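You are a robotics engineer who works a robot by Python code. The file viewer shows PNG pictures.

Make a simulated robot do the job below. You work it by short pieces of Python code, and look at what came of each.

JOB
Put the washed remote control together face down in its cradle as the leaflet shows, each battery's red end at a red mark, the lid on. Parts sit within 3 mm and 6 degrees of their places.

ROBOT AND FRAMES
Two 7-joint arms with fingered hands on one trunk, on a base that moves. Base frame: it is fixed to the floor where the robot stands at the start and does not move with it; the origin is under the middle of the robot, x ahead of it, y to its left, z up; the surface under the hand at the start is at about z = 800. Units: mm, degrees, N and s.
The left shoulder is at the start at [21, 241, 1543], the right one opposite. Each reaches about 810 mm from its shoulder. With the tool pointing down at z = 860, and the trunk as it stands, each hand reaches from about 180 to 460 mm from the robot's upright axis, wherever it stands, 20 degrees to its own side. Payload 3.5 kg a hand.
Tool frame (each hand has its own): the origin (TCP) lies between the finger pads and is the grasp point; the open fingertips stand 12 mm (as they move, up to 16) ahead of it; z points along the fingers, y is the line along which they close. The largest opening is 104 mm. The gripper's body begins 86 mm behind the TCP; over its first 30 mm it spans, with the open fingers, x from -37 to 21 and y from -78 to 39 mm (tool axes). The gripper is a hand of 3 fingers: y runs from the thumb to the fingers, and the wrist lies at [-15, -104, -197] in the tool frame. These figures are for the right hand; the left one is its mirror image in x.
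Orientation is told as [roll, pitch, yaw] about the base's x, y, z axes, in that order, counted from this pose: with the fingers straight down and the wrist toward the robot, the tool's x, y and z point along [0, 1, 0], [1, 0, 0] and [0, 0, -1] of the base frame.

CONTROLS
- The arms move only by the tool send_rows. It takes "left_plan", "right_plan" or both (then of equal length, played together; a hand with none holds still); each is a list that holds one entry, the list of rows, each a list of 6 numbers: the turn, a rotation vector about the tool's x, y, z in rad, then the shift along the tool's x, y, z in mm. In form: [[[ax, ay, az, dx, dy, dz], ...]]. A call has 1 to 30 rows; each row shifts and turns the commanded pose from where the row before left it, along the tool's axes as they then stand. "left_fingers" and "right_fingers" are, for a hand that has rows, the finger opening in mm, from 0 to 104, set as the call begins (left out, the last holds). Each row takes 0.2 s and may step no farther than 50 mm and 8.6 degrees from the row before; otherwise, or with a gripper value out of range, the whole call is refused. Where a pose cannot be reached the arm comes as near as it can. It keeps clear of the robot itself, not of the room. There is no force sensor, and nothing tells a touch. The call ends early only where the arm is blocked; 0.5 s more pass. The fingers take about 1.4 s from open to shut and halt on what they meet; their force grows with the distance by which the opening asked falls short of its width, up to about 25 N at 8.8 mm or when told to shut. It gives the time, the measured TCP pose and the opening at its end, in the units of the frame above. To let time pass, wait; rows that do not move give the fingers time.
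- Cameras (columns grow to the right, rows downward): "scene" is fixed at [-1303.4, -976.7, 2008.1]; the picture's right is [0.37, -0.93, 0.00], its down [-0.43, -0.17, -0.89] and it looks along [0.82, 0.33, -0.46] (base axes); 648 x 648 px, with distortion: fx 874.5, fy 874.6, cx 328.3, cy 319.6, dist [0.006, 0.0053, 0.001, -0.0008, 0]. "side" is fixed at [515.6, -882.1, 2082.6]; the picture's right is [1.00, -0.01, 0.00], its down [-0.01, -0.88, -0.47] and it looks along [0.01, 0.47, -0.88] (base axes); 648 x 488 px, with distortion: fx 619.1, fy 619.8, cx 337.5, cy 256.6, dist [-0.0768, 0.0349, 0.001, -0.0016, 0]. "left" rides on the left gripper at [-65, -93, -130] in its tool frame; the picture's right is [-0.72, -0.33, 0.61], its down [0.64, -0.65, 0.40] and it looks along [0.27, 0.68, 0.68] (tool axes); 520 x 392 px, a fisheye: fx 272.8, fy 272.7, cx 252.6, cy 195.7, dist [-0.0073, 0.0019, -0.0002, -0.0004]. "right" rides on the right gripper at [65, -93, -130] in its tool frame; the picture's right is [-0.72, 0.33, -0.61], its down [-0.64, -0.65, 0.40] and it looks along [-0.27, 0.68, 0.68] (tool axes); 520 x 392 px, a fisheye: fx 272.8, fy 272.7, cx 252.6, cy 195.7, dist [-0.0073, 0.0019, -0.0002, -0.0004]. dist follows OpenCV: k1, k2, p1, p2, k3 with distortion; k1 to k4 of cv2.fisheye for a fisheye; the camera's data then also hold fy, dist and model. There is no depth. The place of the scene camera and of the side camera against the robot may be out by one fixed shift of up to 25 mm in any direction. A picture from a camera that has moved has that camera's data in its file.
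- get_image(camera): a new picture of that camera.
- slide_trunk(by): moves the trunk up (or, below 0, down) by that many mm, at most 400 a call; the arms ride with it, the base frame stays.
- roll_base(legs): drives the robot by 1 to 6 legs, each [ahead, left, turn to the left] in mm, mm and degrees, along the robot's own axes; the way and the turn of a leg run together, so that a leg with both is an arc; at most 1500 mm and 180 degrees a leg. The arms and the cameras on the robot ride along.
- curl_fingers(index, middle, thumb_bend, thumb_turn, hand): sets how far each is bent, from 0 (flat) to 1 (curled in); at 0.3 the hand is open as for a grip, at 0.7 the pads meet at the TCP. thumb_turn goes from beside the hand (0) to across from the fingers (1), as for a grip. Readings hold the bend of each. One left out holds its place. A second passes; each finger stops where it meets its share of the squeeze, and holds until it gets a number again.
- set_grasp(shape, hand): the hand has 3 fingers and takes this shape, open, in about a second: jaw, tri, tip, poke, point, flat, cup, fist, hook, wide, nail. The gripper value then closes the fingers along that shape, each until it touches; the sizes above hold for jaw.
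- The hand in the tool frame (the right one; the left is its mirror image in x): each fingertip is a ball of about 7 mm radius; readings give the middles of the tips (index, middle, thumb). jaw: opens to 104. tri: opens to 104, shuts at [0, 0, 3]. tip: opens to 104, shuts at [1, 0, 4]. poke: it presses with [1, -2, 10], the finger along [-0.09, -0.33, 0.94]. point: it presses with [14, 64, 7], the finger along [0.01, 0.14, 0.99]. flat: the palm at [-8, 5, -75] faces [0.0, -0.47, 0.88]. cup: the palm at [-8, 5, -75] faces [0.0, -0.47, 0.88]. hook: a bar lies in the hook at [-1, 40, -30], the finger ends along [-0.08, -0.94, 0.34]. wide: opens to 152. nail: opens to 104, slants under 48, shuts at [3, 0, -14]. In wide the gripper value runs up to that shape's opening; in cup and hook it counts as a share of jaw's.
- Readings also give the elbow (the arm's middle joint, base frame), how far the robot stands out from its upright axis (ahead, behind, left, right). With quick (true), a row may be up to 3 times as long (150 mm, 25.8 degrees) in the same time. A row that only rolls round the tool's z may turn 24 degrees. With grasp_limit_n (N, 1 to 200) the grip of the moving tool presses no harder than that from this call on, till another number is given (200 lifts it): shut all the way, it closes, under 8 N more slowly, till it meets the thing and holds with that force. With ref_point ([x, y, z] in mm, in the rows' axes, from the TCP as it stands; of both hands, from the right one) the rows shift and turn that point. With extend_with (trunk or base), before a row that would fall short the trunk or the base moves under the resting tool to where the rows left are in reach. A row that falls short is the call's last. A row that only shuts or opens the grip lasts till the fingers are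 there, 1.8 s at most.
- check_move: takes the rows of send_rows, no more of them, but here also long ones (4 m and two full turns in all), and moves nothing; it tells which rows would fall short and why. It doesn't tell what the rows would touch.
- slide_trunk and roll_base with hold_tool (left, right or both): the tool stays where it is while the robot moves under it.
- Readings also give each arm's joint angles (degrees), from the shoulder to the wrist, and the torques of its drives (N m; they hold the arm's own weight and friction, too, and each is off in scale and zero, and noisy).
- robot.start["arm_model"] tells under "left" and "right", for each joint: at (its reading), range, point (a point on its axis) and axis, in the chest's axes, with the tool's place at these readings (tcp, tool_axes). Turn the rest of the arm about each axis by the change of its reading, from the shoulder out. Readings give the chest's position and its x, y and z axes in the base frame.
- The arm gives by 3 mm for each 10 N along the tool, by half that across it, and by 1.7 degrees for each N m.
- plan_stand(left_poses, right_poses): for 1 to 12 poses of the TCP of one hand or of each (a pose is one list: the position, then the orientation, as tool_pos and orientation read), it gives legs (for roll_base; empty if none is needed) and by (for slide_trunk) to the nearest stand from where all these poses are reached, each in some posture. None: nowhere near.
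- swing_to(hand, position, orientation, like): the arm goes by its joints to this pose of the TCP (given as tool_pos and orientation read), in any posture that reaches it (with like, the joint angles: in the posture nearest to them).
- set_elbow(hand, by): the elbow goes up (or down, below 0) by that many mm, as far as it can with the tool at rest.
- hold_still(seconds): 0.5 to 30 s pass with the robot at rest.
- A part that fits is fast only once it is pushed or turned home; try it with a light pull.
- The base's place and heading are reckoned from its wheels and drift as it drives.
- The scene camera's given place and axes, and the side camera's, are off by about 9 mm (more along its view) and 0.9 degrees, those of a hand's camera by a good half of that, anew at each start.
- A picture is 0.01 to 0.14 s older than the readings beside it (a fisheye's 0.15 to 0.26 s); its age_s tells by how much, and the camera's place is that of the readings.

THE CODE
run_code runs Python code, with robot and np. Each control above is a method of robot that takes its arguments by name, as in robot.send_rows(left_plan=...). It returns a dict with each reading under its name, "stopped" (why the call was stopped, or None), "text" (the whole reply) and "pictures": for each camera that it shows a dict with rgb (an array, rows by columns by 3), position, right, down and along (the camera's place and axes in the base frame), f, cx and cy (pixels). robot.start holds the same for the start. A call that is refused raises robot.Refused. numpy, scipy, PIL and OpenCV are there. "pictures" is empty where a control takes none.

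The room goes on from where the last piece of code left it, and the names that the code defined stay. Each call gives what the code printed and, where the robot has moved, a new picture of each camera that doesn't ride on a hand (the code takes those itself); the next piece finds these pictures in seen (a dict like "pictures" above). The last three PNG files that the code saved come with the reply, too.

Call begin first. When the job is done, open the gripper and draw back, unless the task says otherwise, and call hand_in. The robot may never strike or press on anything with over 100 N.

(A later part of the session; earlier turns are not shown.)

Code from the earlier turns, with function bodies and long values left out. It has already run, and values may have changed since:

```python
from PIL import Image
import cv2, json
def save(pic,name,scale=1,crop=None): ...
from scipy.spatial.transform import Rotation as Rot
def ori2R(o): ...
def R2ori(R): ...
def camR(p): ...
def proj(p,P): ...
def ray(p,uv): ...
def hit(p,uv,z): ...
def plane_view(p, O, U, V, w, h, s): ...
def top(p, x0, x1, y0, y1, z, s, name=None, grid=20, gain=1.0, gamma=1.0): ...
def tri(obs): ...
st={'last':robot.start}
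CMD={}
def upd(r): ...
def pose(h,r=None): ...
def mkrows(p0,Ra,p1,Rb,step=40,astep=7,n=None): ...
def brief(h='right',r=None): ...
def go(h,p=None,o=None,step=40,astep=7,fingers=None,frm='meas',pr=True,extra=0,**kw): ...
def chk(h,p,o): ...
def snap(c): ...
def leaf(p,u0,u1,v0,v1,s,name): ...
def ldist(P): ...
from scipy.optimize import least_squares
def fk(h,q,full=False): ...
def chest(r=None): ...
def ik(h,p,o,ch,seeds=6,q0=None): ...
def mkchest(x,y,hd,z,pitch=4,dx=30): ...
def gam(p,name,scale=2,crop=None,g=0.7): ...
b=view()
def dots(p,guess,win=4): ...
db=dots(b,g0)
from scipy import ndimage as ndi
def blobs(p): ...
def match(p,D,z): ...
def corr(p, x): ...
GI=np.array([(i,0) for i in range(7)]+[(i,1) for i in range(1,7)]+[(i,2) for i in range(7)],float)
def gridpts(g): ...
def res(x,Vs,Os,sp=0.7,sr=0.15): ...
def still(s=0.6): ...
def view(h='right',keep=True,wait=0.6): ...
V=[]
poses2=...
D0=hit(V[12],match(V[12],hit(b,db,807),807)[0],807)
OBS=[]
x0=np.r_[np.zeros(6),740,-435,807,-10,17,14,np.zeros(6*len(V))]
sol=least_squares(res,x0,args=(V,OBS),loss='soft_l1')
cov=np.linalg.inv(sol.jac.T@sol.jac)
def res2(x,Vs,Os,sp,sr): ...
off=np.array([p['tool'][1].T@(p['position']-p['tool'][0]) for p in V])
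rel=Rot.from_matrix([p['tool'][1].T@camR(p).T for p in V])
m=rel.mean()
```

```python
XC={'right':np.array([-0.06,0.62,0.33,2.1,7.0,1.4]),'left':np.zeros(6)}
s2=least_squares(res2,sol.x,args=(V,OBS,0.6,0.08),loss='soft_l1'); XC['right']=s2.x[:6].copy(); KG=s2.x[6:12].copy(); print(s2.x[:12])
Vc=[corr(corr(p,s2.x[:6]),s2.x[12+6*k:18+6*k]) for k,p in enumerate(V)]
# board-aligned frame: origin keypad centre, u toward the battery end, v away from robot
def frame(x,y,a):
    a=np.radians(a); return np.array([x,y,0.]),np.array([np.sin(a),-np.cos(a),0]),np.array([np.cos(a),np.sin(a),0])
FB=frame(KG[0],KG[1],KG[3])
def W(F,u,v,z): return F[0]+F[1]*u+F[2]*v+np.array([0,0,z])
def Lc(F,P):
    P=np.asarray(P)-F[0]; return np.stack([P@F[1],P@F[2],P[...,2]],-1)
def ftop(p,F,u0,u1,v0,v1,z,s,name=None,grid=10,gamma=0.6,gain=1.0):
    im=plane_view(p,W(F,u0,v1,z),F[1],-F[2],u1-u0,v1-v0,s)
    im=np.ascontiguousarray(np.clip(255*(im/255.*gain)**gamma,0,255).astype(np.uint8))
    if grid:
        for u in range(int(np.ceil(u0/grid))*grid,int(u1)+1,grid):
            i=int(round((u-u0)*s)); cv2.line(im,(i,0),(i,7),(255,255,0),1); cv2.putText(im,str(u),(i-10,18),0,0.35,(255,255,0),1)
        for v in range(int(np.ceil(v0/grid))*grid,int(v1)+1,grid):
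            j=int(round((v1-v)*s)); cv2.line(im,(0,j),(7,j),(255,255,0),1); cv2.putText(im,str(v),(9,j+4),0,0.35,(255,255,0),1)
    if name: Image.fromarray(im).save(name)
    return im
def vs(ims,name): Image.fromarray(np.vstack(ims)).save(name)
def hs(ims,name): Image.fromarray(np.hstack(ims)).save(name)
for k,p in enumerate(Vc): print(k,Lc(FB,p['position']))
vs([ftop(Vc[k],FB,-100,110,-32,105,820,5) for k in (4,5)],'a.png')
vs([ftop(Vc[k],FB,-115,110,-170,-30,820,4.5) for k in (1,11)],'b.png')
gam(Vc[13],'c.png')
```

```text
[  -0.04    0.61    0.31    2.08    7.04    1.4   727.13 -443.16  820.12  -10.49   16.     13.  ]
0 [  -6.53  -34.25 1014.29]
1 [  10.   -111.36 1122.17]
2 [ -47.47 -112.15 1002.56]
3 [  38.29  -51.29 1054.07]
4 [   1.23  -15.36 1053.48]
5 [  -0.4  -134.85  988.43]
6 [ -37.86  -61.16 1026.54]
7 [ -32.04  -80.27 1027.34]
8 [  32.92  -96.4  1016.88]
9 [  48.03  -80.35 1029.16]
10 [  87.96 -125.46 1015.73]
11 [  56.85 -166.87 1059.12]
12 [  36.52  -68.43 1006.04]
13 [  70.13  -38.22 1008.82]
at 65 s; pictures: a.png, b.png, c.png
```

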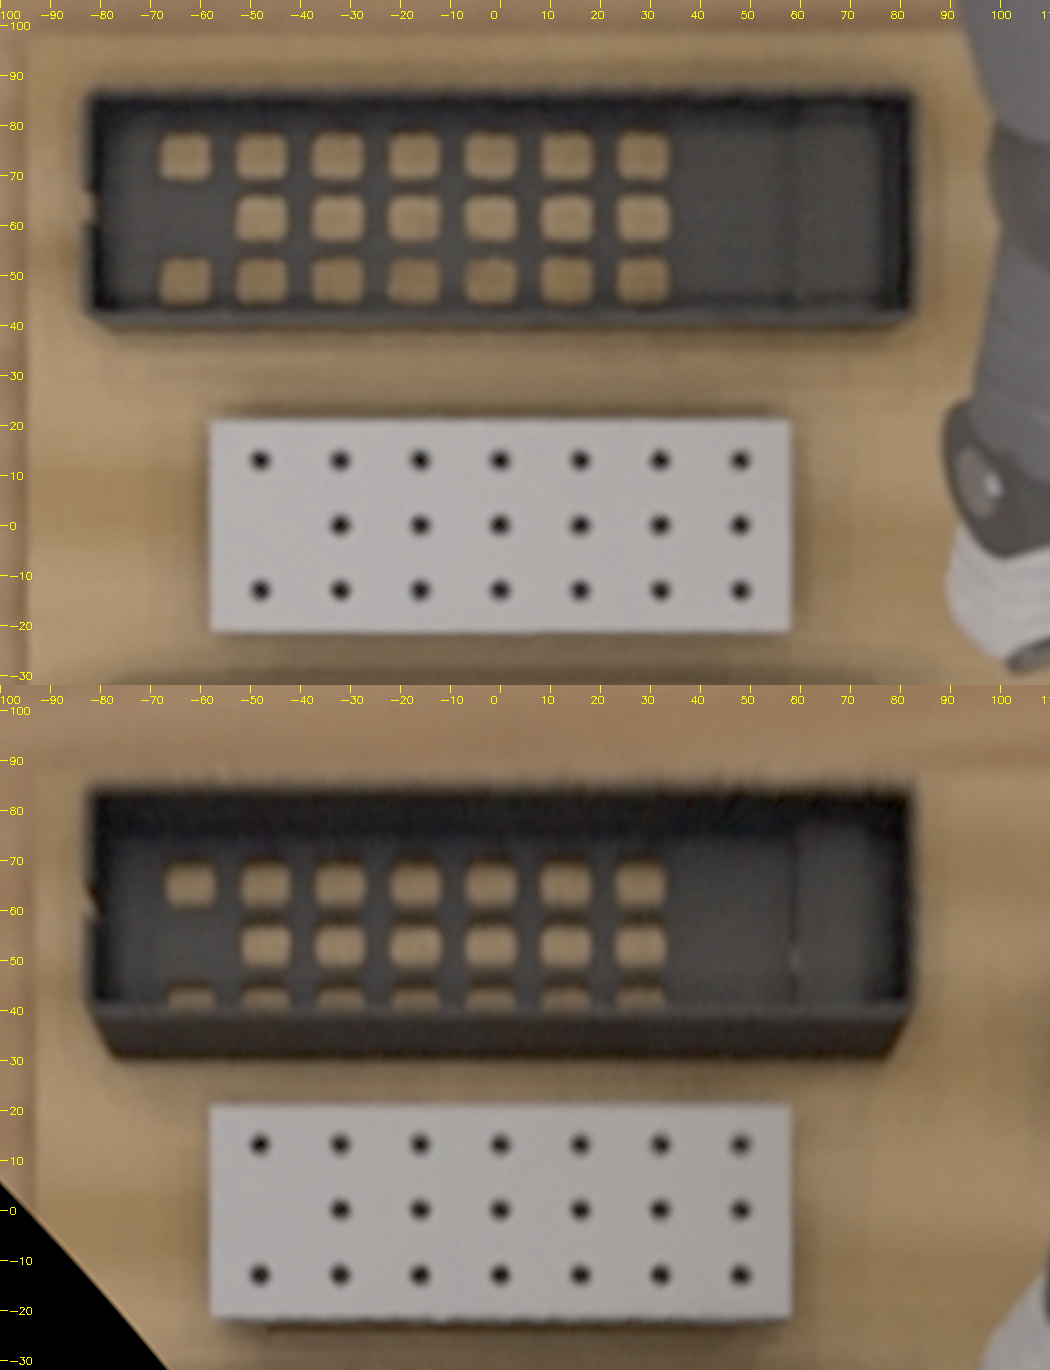

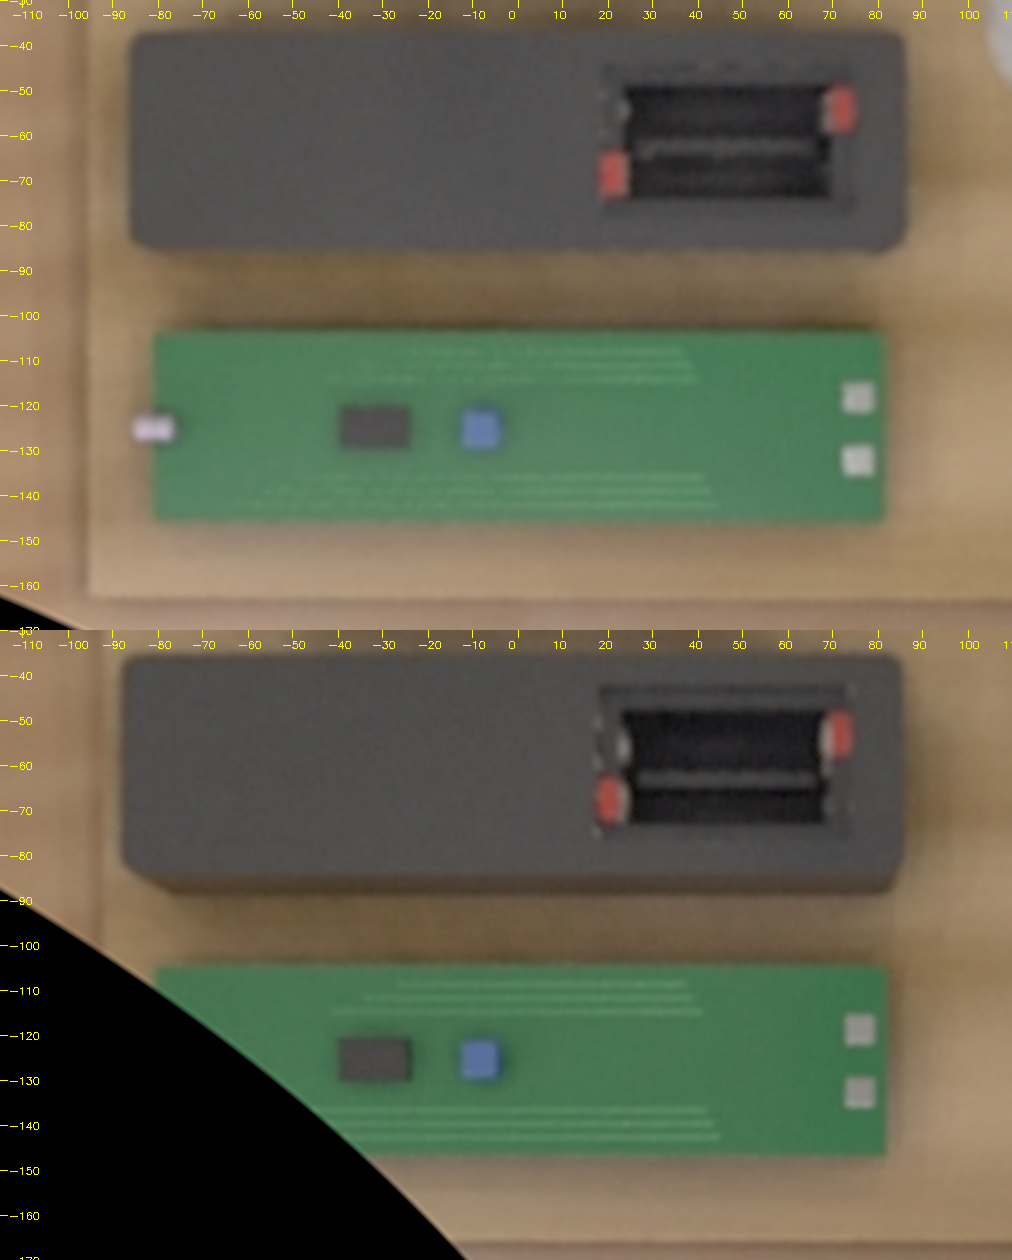

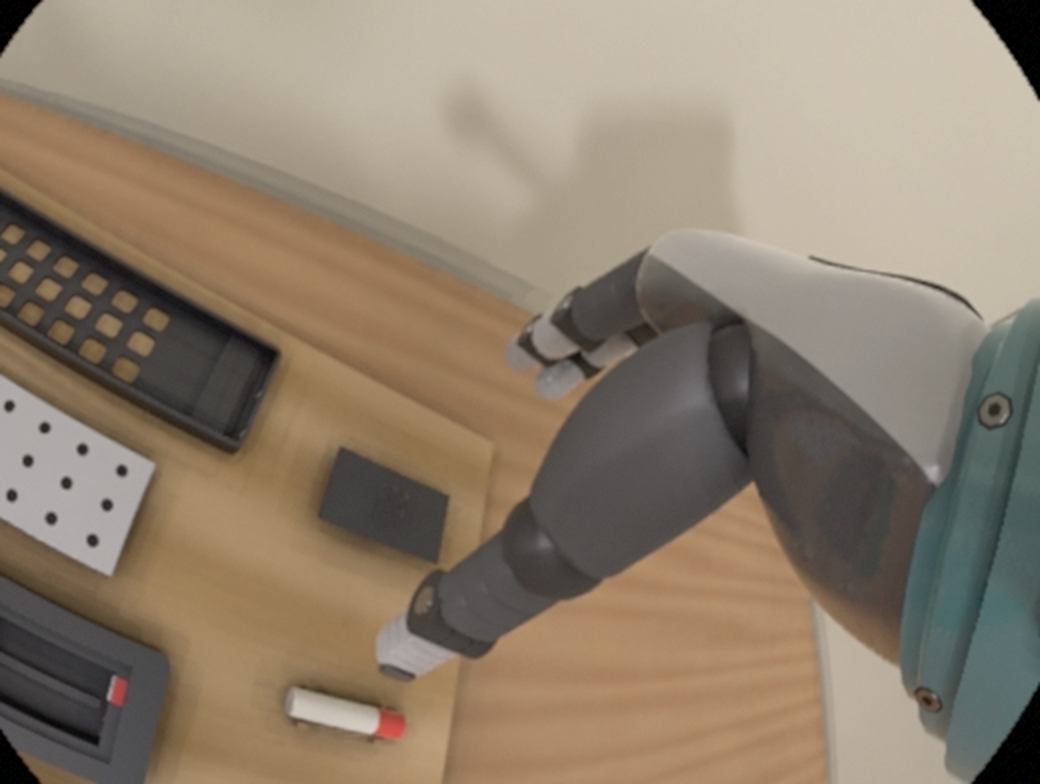

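```python
def cv(h='right',**k):
    p=view(h,**k); q=corr(p,XC[h]); return q
def persp(p,target,fov=40,w=1000,h=700,name=None,gamma=0.65,up=(0,0,1)):
    a=np.asarray(target,float)-p['position'];a/=np.linalg.norm(a)
    r=np.cross(a,up);r/=np.linalg.norm(r);d=np.cross(a,r);f=w/2/np.tan(np.radians(fov/2))
    im=plane_view(p,p['position']+a*f-r*w/2-d*h/2,r,d,w,h,1)
    im=np.clip(255*(im/255.)**gamma,0,255).astype(np.uint8)
    if name: Image.fromarray(im).save(name)
    return im
go('right',[700,-640,900],[0,-10,10],pr=False)
chk('right',[690,-690,870],[0,-30,45])
go('right',[690,-690,870],[0,-30,45]); p1=cv(); gam(p1,'a.png'); print(p1['position'])
persp(p1,W(FB,80,-40,812),70,1200,700,'b.png')
```

```text
right hand would fall short: row 1, 2 (row 1: joint 3, 5 at its end (1 is at the shoulder); short by 5.0 mm and 3.0 degrees; the last pose is in reach with the trunk moved by -150.0 mm; with extend_with the robot looks for a place from which the rows are in reach)
right fingertips at the last pose, as now bent (base frame): [[722.0, -650.0, 898.0], [735.0, -661.0, 897.0], [654.0, -726.0, 840.0]]
right t 68.5 pos [695.3, -660.9, 890.0] ori [1.5, -18.4, 24.2] w 103.7 stopped None
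[ 551.06 -665.35  981.01]
at 69 s; pictures: scene, side, a.png, b.png
```

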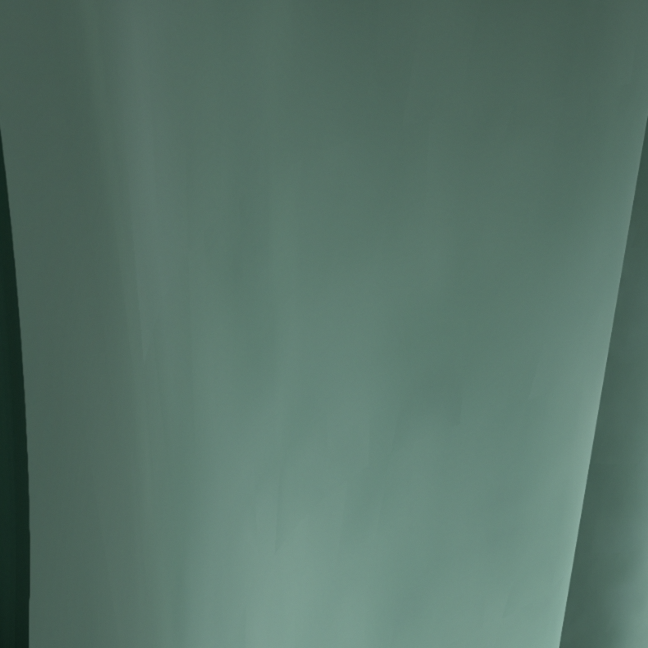

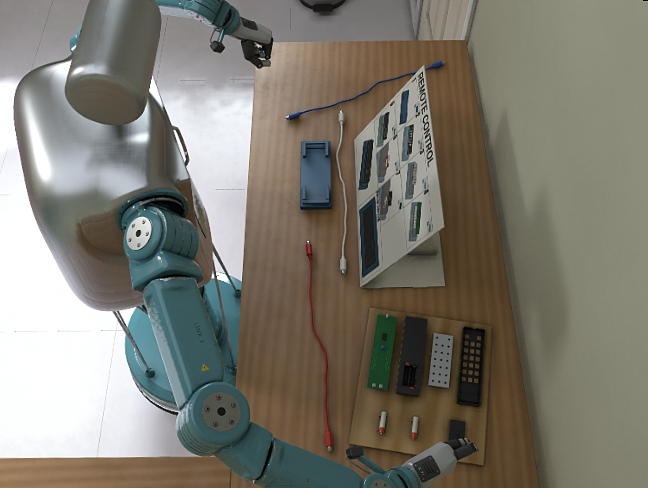

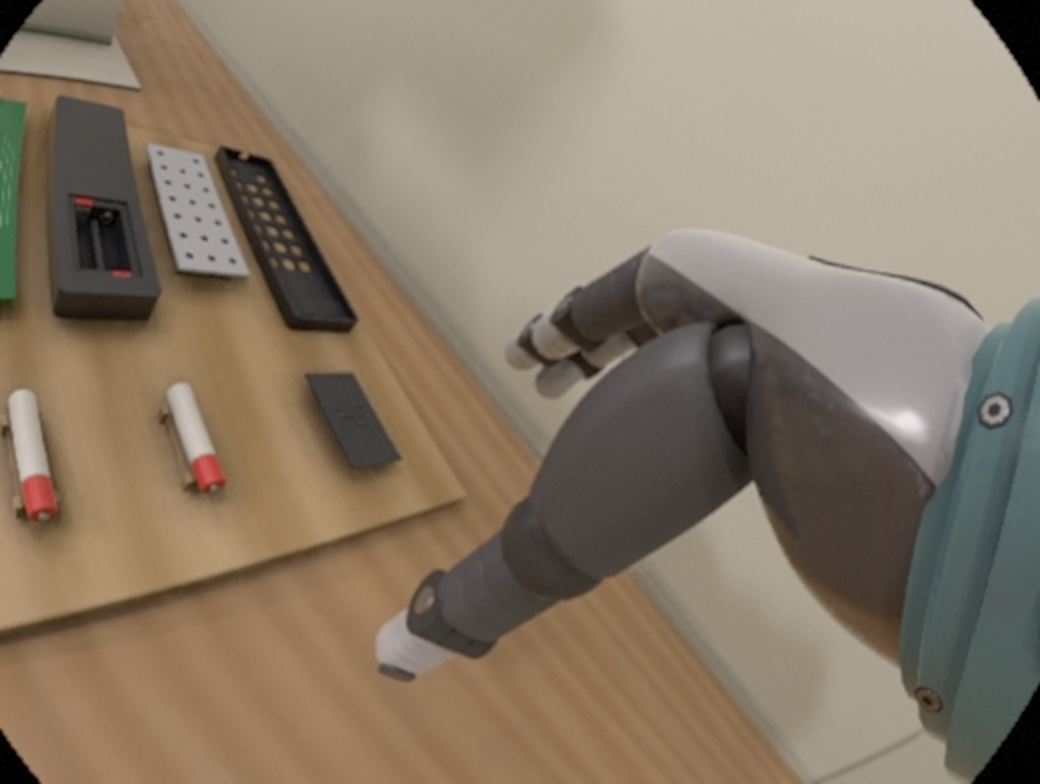

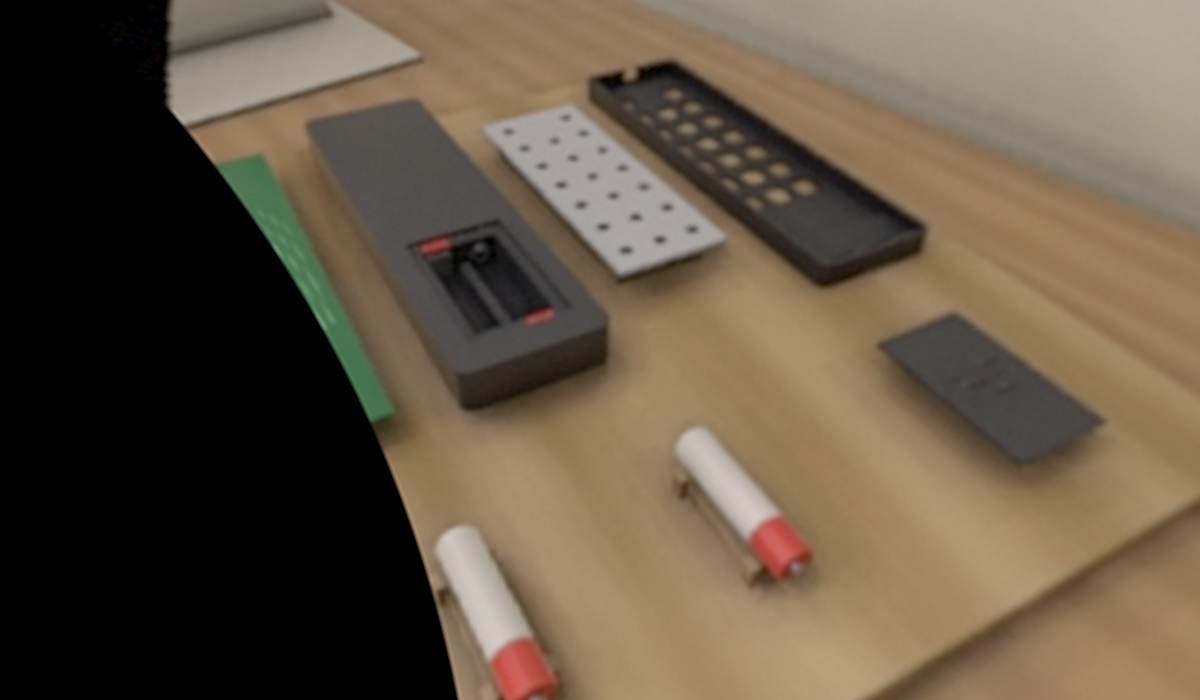

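```python
def go(h,p=None,o=None,step=40,astep=7,fingers=None,frm='meas',pr=True,extra=0,check=True,**kw):
    p0,Ra=pose(h) if (frm=='meas' or h not in CMD) else CMD[h]
    p1=p0 if p is None else np.array(p,float)
    Rb=Ra if o is None else (ori2R(o) if np.ndim(o)==1 else o)
    rows=mkrows(p0,Ra,p1,Rb,step,astep)+[[0]*6]*extra
    if check and (np.linalg.norm(p1-p0)>15 or np.linalg.norm(Rot.from_matrix(Ra.T@Rb).as_rotvec())>0.1):
        c=robot.check_move(**{h+'_plan':[rows if len(rows)<=30 else mkrows(p0,Ra,p1,Rb,n=30)]})
        if 'every row is in reach' not in c['text']: raise RuntimeError(c['text'])
    for i in range(0,len(rows),30):
        a={h+'_plan':[rows[i:i+30]]}
        if fingers is not None and i==0:a[h+'_fingers']=fingers
        r=upd(robot.send_rows(**a,**kw))
        if r['stopped']: break
    CMD[h]=(p1,Rb)
    if pr or r['stopped']: brief(h)
    if r['stopped']: raise RuntimeError(r['text'])
    return r
go('right',[700,-660,880],[0,0,-10]); p2=cv()
go('right',[600,-560,900],[0,-15,-20],fingers=0)
go('right',[570,-520,865],[0,-38,-25]); p3=cv(); gam(p3,'a.png'); print(p3['position'])
persp(p3,W(FB,30,-60,812),80,1300,600,'b.png')
ftop(p2,FB,90,200,-160,100,818,4.5,'c.png')
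```

```text
right t 70.7 pos [700.9, -661.7, 878.4] ori [-0.3, -0.4, -10.4] w 103.7 stopped None
right t 72.7 pos [598.6, -558.5, 902.2] ori [0.3, -14.8, -20.1] w 65.6 stopped None
right t 74.7 pos [569.3, -521.5, 864.3] ori [-0.2, -37.8, -24.6] w 9.7 stopped None
[ 455.79 -402.58  905.13]
at 76 s; pictures: scene, side, a.png, b.png, c.png
```

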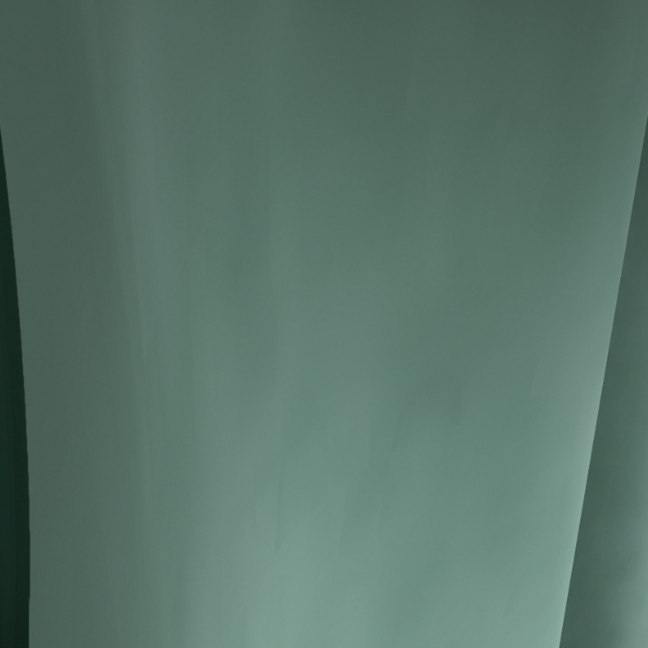

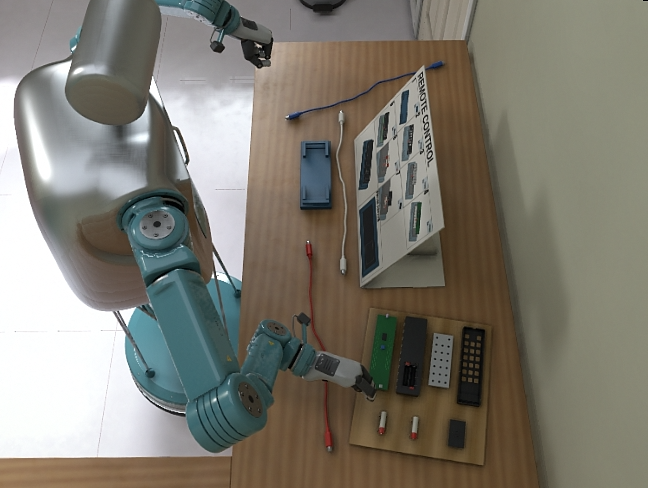

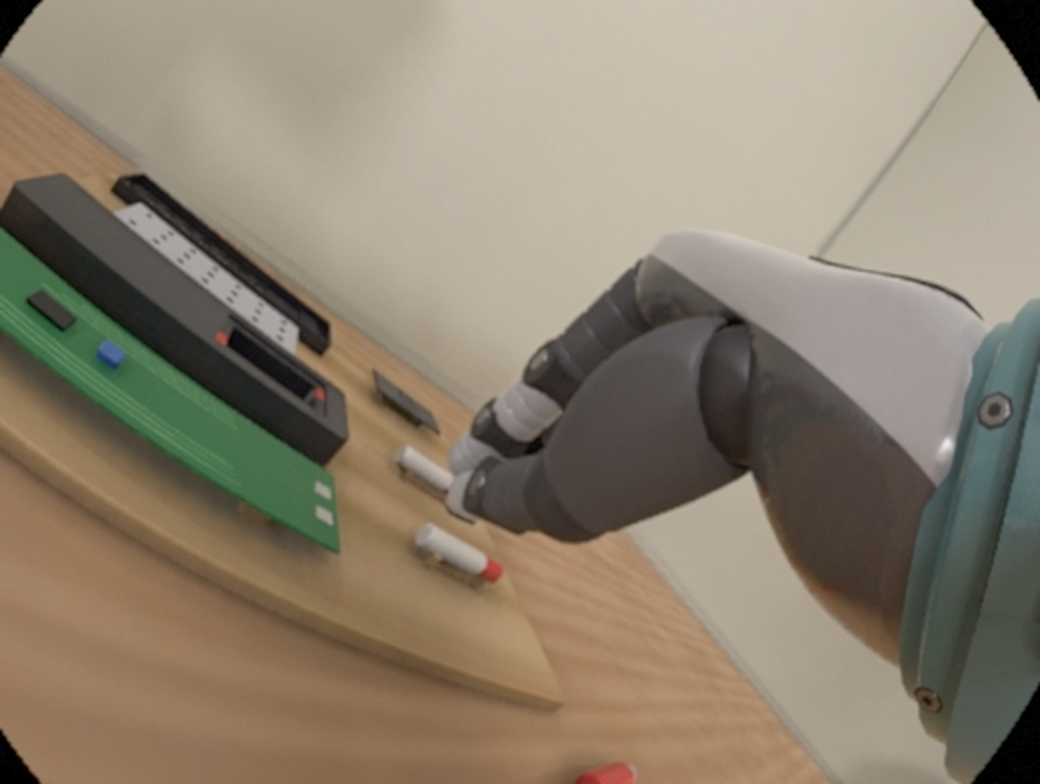

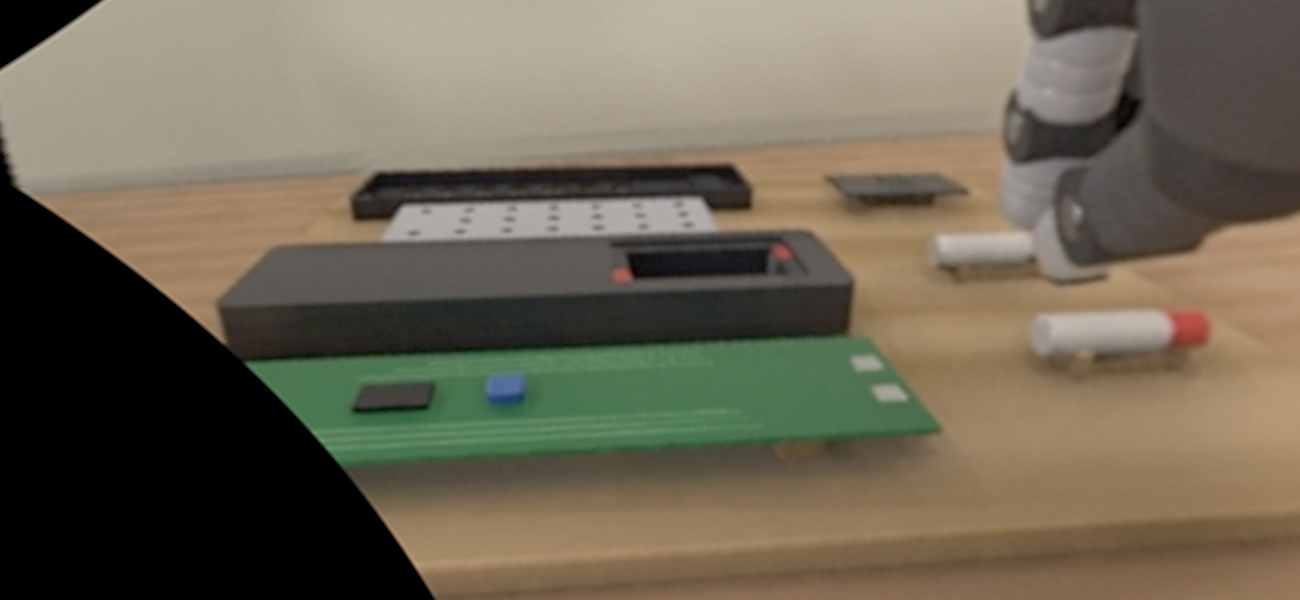

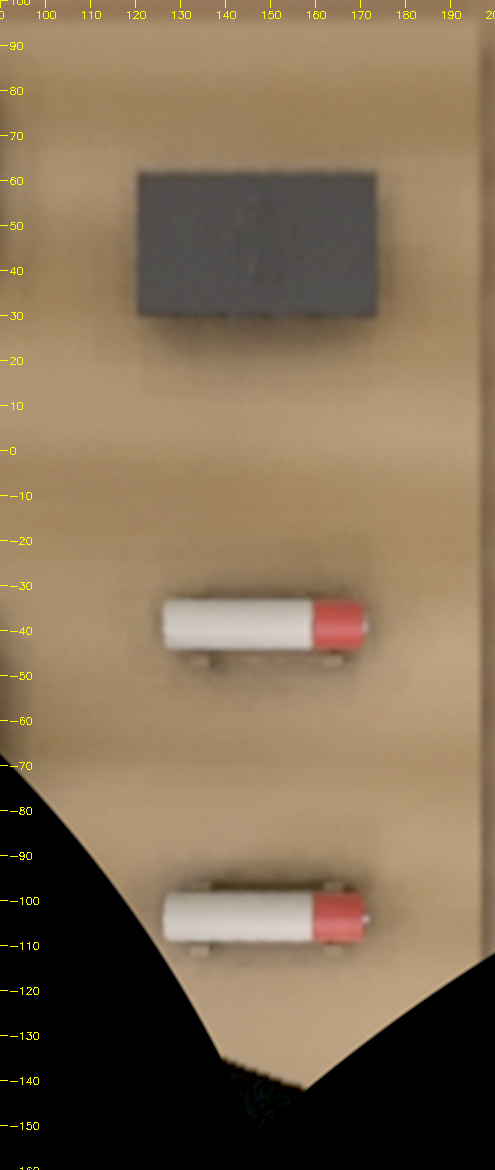

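```python
def sample(img,uv):
    return np.stack([ndi.map_coordinates(img[...,c],[uv[...,1],uv[...,0]],order=1,mode='nearest') for c in range(3)],-1)
HANDPOLY={'right':np.array([(248,165),(275,135),(320,110),(350,108),(520,140),(520,392),(440,392),(440,325),(372,250),(305,298),(250,335),(195,348),(182,335),(185,310),(210,282),(255,245),(265,215),(260,200),(248,185)])}
def inhand(p,uv):
    poly=p.get('mask',HANDPOLY['right'])
    if p['hand']=='left' and 'mask' not in p: poly=np.c_[2*252.6-poly[:,0],poly[:,1]]
    return np.array([cv2.pointPolygonTest(poly.astype(np.float32),(float(u),float(v)),False)>=0 for u,v in uv])
def boxedges(F,b,cam,n=14,m=4,mode='sil'):
    u,v,a,Lx,Wd,z0,z1=b[:7];a=np.radians(a)
    eu=F[1]*np.cos(a)+F[2]*np.sin(a);ev=-F[1]*np.sin(a)+F[2]*np.cos(a);c=W(F,u,v,0)
    P=[];T=[]
    for nrm,tan,d,l,k in [(ev,eu,Wd/2,Lx/2,n),(-ev,eu,Wd/2,Lx/2,n),(eu,ev,Lx/2,Wd/2,n//2),(-eu,ev,Lx/2,Wd/2,n//2)]:
        vis=(cam-c)@nrm>d
        z=z0 if (vis and mode=='sil') else z1
        for s in np.linspace(-l+m,l-m,k): P.append(c+nrm*d+tan*s+[0,0,z]);T.append(tan)
    return np.array(P),np.array(T)
def findedges(p,P,T,rng=3,thr=6):
    uv=proj(p,P);t=proj(p,P+T)-uv;t/=np.linalg.norm(t,axis=1)[:,None];n=np.c_[-t[:,1],t[:,0]]
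    img=np.asarray(p['rgb']).astype(float)
    s=np.arange(-rng-1,rng+1.01,0.25)
    pr=sum(sample(img,uv[:,None]+n[:,None]*s[None,:,None]+t[:,None]*k) for k in (-1.5,-.5,.5,1.5))/4
    g=np.linalg.norm(pr[:,8:]-pr[:,:-8],axis=2)/2/np.sqrt(3);ss=s[4:-4]
    k=g.argmax(1);gm=g.max(1)
    w=np.clip(g-0.7*gm[:,None],0,None)*(np.abs(ss[None]-ss[k][:,None])<=1.5);d=(w*ss).sum(1)/np.maximum(w.sum(1),1e-9)
    H,Wi=img.shape[:2]
    ok=(gm>thr)&(k>0)&(k<len(ss)-1)&(uv[:,0]>5)&(uv[:,0]<Wi-5)&(uv[:,1]>5)&(uv[:,1]<H-5)&(np.hypot(uv[:,0]-p['cx'],uv[:,1]-p['cy'])<285)&~inhand(p,uv)
    return uv+n*d[:,None],n,ok
def fitmodel(views,model,b0,sig,rngs=(4,3,2,1.5),thr=6,pr=True):
    b=np.array(b0,float);b0=b.copy();sig=np.array(sig,float)
    for rng in rngs:
        E=[findedges(p,*model(b,p),rng,thr) for p in views]
        def f(x):
            o=[(x-b0)/sig]
            for p,(e,n,ok) in zip(views,E):
                o.append((((proj(p,model(x,p)[0])-e)*n).sum(1)/0.3)[ok])
            return np.concatenate(o)
        s=least_squares(f,b,loss='cauchy');b=s.x
    r=s.fun[len(b):]*0.3
    if pr: print(np.round(b,2),'n',len(r),'med',np.round(np.median(np.abs(r)),2))
    return b
def fitbox(views,F,b0,sig=(5,5,3,5,5,5,5),mode='sil',m=4,**k):
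    return fitmodel(views,lambda b,p:boxedges(F,b,p['position'],m=m,mode=mode),b0,sig,**k)
VB=Vc+[p1,p2]
print('keypad');bk=fitbox(VB,FB,[0,0,0,116,42,818.5,820.1])
print('front');bf=fitbox(VB,FB,[0,62,0,168,46,808,819],m=6)
print('back');bb=fitbox(VB,FB,[0,-62,0,168,48,810,826],m=6)
print('pcb');bp=fitbox(VB,FB,[0.5,-125,0,163,42,818,819.5])
print('lid');bl=fitbox(VB,FB,[147,46,0,53,32,817,818.5])
print('board');bd=fitbox(VB,FB,[53,-35,0,300,270,800,806],sig=(10,10,3,20,20,10,10),rngs=(8,6,4,3,2),thr=2)
```

```text
keypad
[ -0.01  -0.1    0.02 116.03  42.18 819.71 819.95] n 595 med 0.06
front
[  0.02  64.67   0.02 168.27  47.3  808.15 817.71] n 581 med 0.09
back
[  0.15 -62.     0.01 170.12  48.11 810.68 825.65] n 281 med 0.11
pcb
[   0.2  -125.03   -0.04  163.95   42.72  818.23  818.06] n 239 med 0.13
lid
[148.18  45.61   0.14  53.75  31.56 815.28 817.5 ] n 258 med 0.13
board
[ 49.14 -37.24   0.06 289.15 251.51 785.71 817.51] n 213 med 0.19
at 76 s; pictures: none, as the robot has not moved
```

```python
go('right',[560,-480,940],[0,0,0],fingers=104)
go('right',[470,-250,930],[0,0,0])
VC=[]
for p,o in [([470,-50,900],[0,0,0]),([500,-20,890],[0,15,0]),([450,-10,880],[0,0,30]),([440,-30,870],[0,-15,0]),([470,40,880],[0,0,0])]:
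    try:
        go('right',p,o); VC.append(cv())
    except RuntimeError as e: print(e)
print(st['last']['text'])
FC0=frame(472,48,0)
vs([ftop(p,FC0,-125,125,-55,55,815,4.5) for p in VC[:2]],'a.png')
gam(VC[2],'b.png');gam(VC[3],'c.png')
```

```text
right t 77.6 pos [561.8, -478.4, 941.0] ori [0.1, -0.5, -0.1] w 103.3 stopped None
Traceback (most recent call last):
  File "code21", line 3, in <module>
    go('right',[470,-250,930],[0,0,0])
    ~~^^^^^^^^^^^^^^^^^^^^^^^^^^^^^^^^
  File "code19", line 9, in go
    if 'every row is in reach' not in c['text']: raise RuntimeError(c['text'])
                                                 ^^^^^^^^^^^^^^^^^^^^^^^^^^^^^
RuntimeError: right hand would fall short: row 2, 3, 4, 5, 6, 7 (row 2: joint 4 at its end (1 is at the shoulder); short by 13.0 mm and 0.0 degrees; the last pose is in reach with the trunk moved by 100.0 mm; with extend_with the robot looks for a place from which the rows are in reach)
right fingertips at the last pose, as now bent (base frame): [[528.0, -244.0, 926.0], [528.0, -261.0, 925.0], [410.0, -250.0, 927.0]]
at 78 s; pictures: scene, side
```

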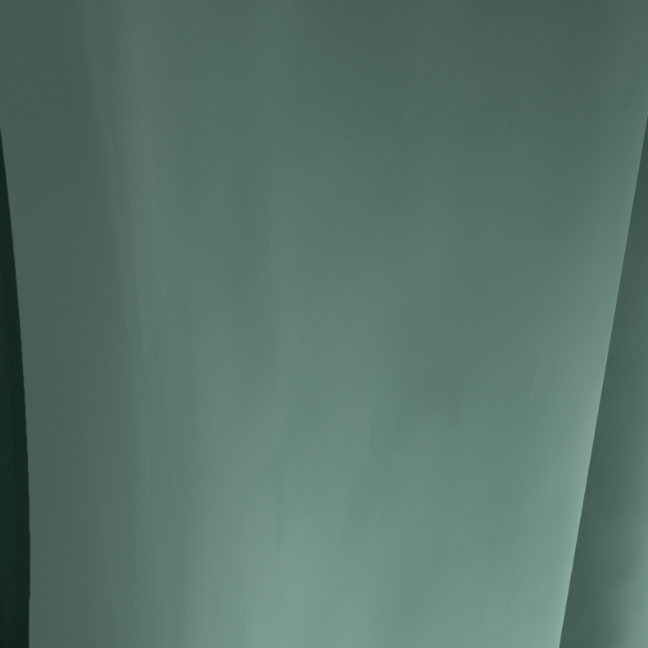

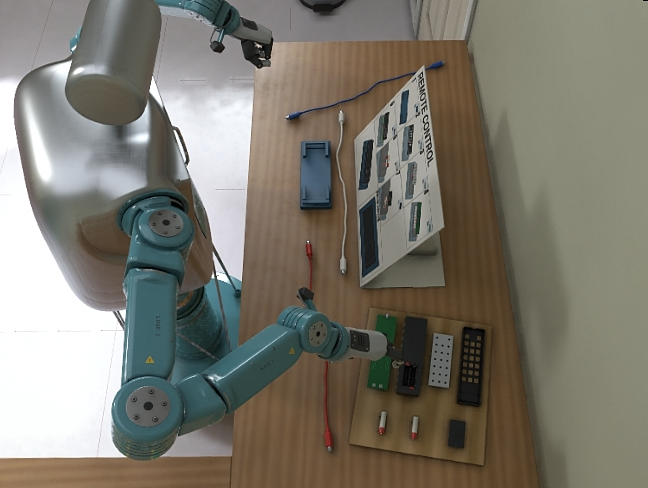

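```python
r=upd(robot.slide_trunk(by=50)); brief(); print(r['chest position'],r['left_tool_pos'])
def chkpath(h,pts):
    p0,Ra=pose(h);rows=[]
    for p,o in pts:
        Rb=ori2R(o) if np.ndim(o)==1 else o;p=np.array(p,float);rows+=mkrows(p0,Ra,p,Rb,60,15);p0,Ra=p,Rb
    print(len(rows),robot.check_move(**{h+'_plan':[rows]})['text'])
chkpath('right',[([791,-455,880],[0,0,-10.5]),([791,-455,812],[0,0,-10.5]),([791,-455,880],[0,0,-10.5]),([540,-400,880],[0,0,0]),([520,-150,880],[0,0,0]),([472,48,880],[0,0,0]),([472,48,820],[0,0,0])])
chkpath('right',[([745,-598,880],[0,0,-10.5]),([745,-598,812],[0,0,-10.5])])
```

```text
right t 78.8 pos [561.9, -478.1, 989.0] ori [-0.1, -0.4, -0.4] w 103.3 stopped None
[103.5, -146.8, 1243.8] [330.7, 246.6, 1029.2]
24 every row is in reach
right fingertips at the last pose, as now bent (base frame): [[527.0, 54.0, 819.0], [528.0, 37.0, 818.0], [409.0, 47.0, 820.0]]
7 every row is in reach
right fingertips at the last pose, as now bent (base frame): [[802.0, -602.0, 809.0], [800.0, -619.0, 808.0], [685.0, -587.0, 810.0]]
at 79 s; pictures: scene, side
```

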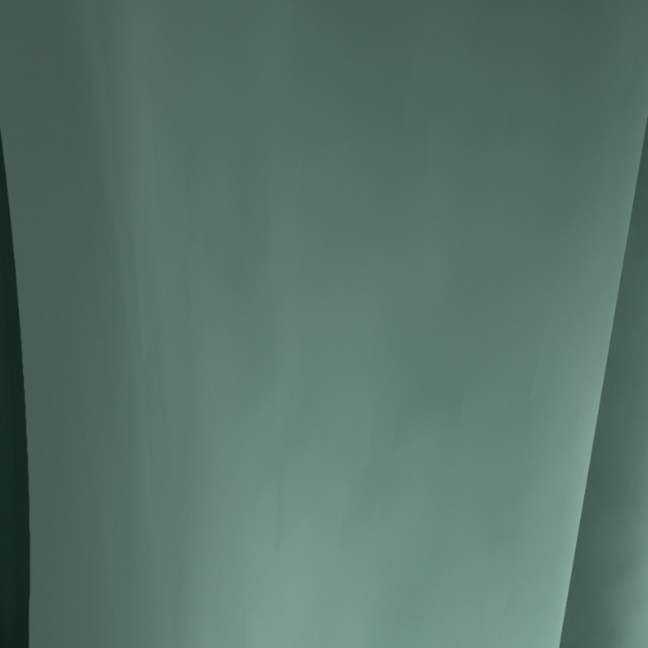

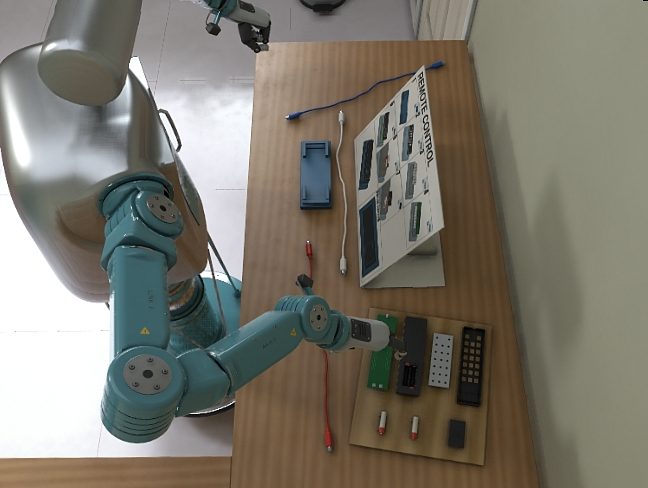

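```python
go('right',[540,-400,900],[0,0,0])
go('right',[515,-150,900],[0,0,0])
VC=[]
for p,o in [([470,-50,900],[0,0,0]),([500,-20,890],[0,15,0]),([450,-10,880],[0,0,30]),([440,-30,870],[0,-15,0]),([470,40,880],[0,0,0])]:
    try:
        go('right',p,o); VC.append(cv())
    except RuntimeError as e: print(e)
print(st['last']['text'])
FC0=frame(472,48,0)
vs([ftop(p,FC0,-125,125,-55,55,815,4.5) for p in VC[:2]],'a.png')
gam(VC[2],'b.png');gam(VC[3],'c.png')
```

```text
right t 80.1 pos [538.0, -400.8, 901.0] ori [-0.1, 0.0, 0.1] w 103.3 stopped None
right t 81.9 pos [514.5, -149.4, 901.5] ori [0.2, 0.3, 0.1] w 103.3 stopped None
right t 82.9 pos [469.3, -51.8, 902.6] ori [-0.3, 0.2, 0.1] w 103.3 stopped None
right t 84.6 pos [502.7, -20.3, 887.7] ori [0.2, 14.6, -0.1] w 103.3 stopped None
right t 86.5 pos [449.8, -8.8, 879.2] ori [-0.1, -0.1, 30.2] w 103.3 stopped None
right t 88.5 pos [437.6, -29.4, 871.6] ori [0.1, -14.8, -0.4] w 103.3 stopped None
right t 90.1 pos [469.7, 37.6, 880.7] ori [-0.1, 0.2, -0.1] w 103.3 stopped None
time: 90.7
left_tool_pos: [329.3, 245.2, 1029.4]
left_orientation: [0.2, 3.3, 21.2]
left_width: 0.2
left_shape: fist
left_bend: [1.0, 1.0, 0.86, 0.85]
left_fingertips: [[-5.2, -5.2, -58.1], [9.5, -7.5, -58.0], [-20.0, 17.6, -20.1]]
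left_joint angles: [33.2, 63.8, -21.0, 141.0, 52.8, -94.3, 52.7]
left_joint torques: [6.1, 6.39, 4.8, 1.08, -0.43, 0.34, 0.03]
left_elbow: [19.9, 363.1, 1128.0]
right_tool_pos: [469.9, 37.8, 880.4]
right_orientation: [0.1, -0.1, 0.0]
right_width: 103.3
right_shape: jaw
right_bend: [0.3, 0.3, 0.3, 0.97]
right_fingertips: [[6.0, 59.3, 3.0], [-11.3, 58.9, 4.2], [0.6, -59.8, 1.9]]
right_joint angles: [44.5, -3.5, -67.0, 91.3, -3.1, -107.7, 83.8]
right_joint torques: [7.75, -6.1, 1.77, 2.81, -0.72, 0.1, 0.03]
right_elbow: [376.9, -246.0, 1013.1]
trunk travel left (down, up): [-337.0, 418.0]
robot x, y, heading: [72.2, -161.3, 21.6]
stands out: [515.0, 240.0, 581.0, 299.0]
chest position: [104.0, -146.6, 1242.2]
chest axes: [[0.9251, 0.3662, -0.1], [-0.3681, 0.9298, 0.0], [0.093, 0.0368, 0.995]]
at 91 s; pictures: scene, side, a.png, b.png, c.png
```

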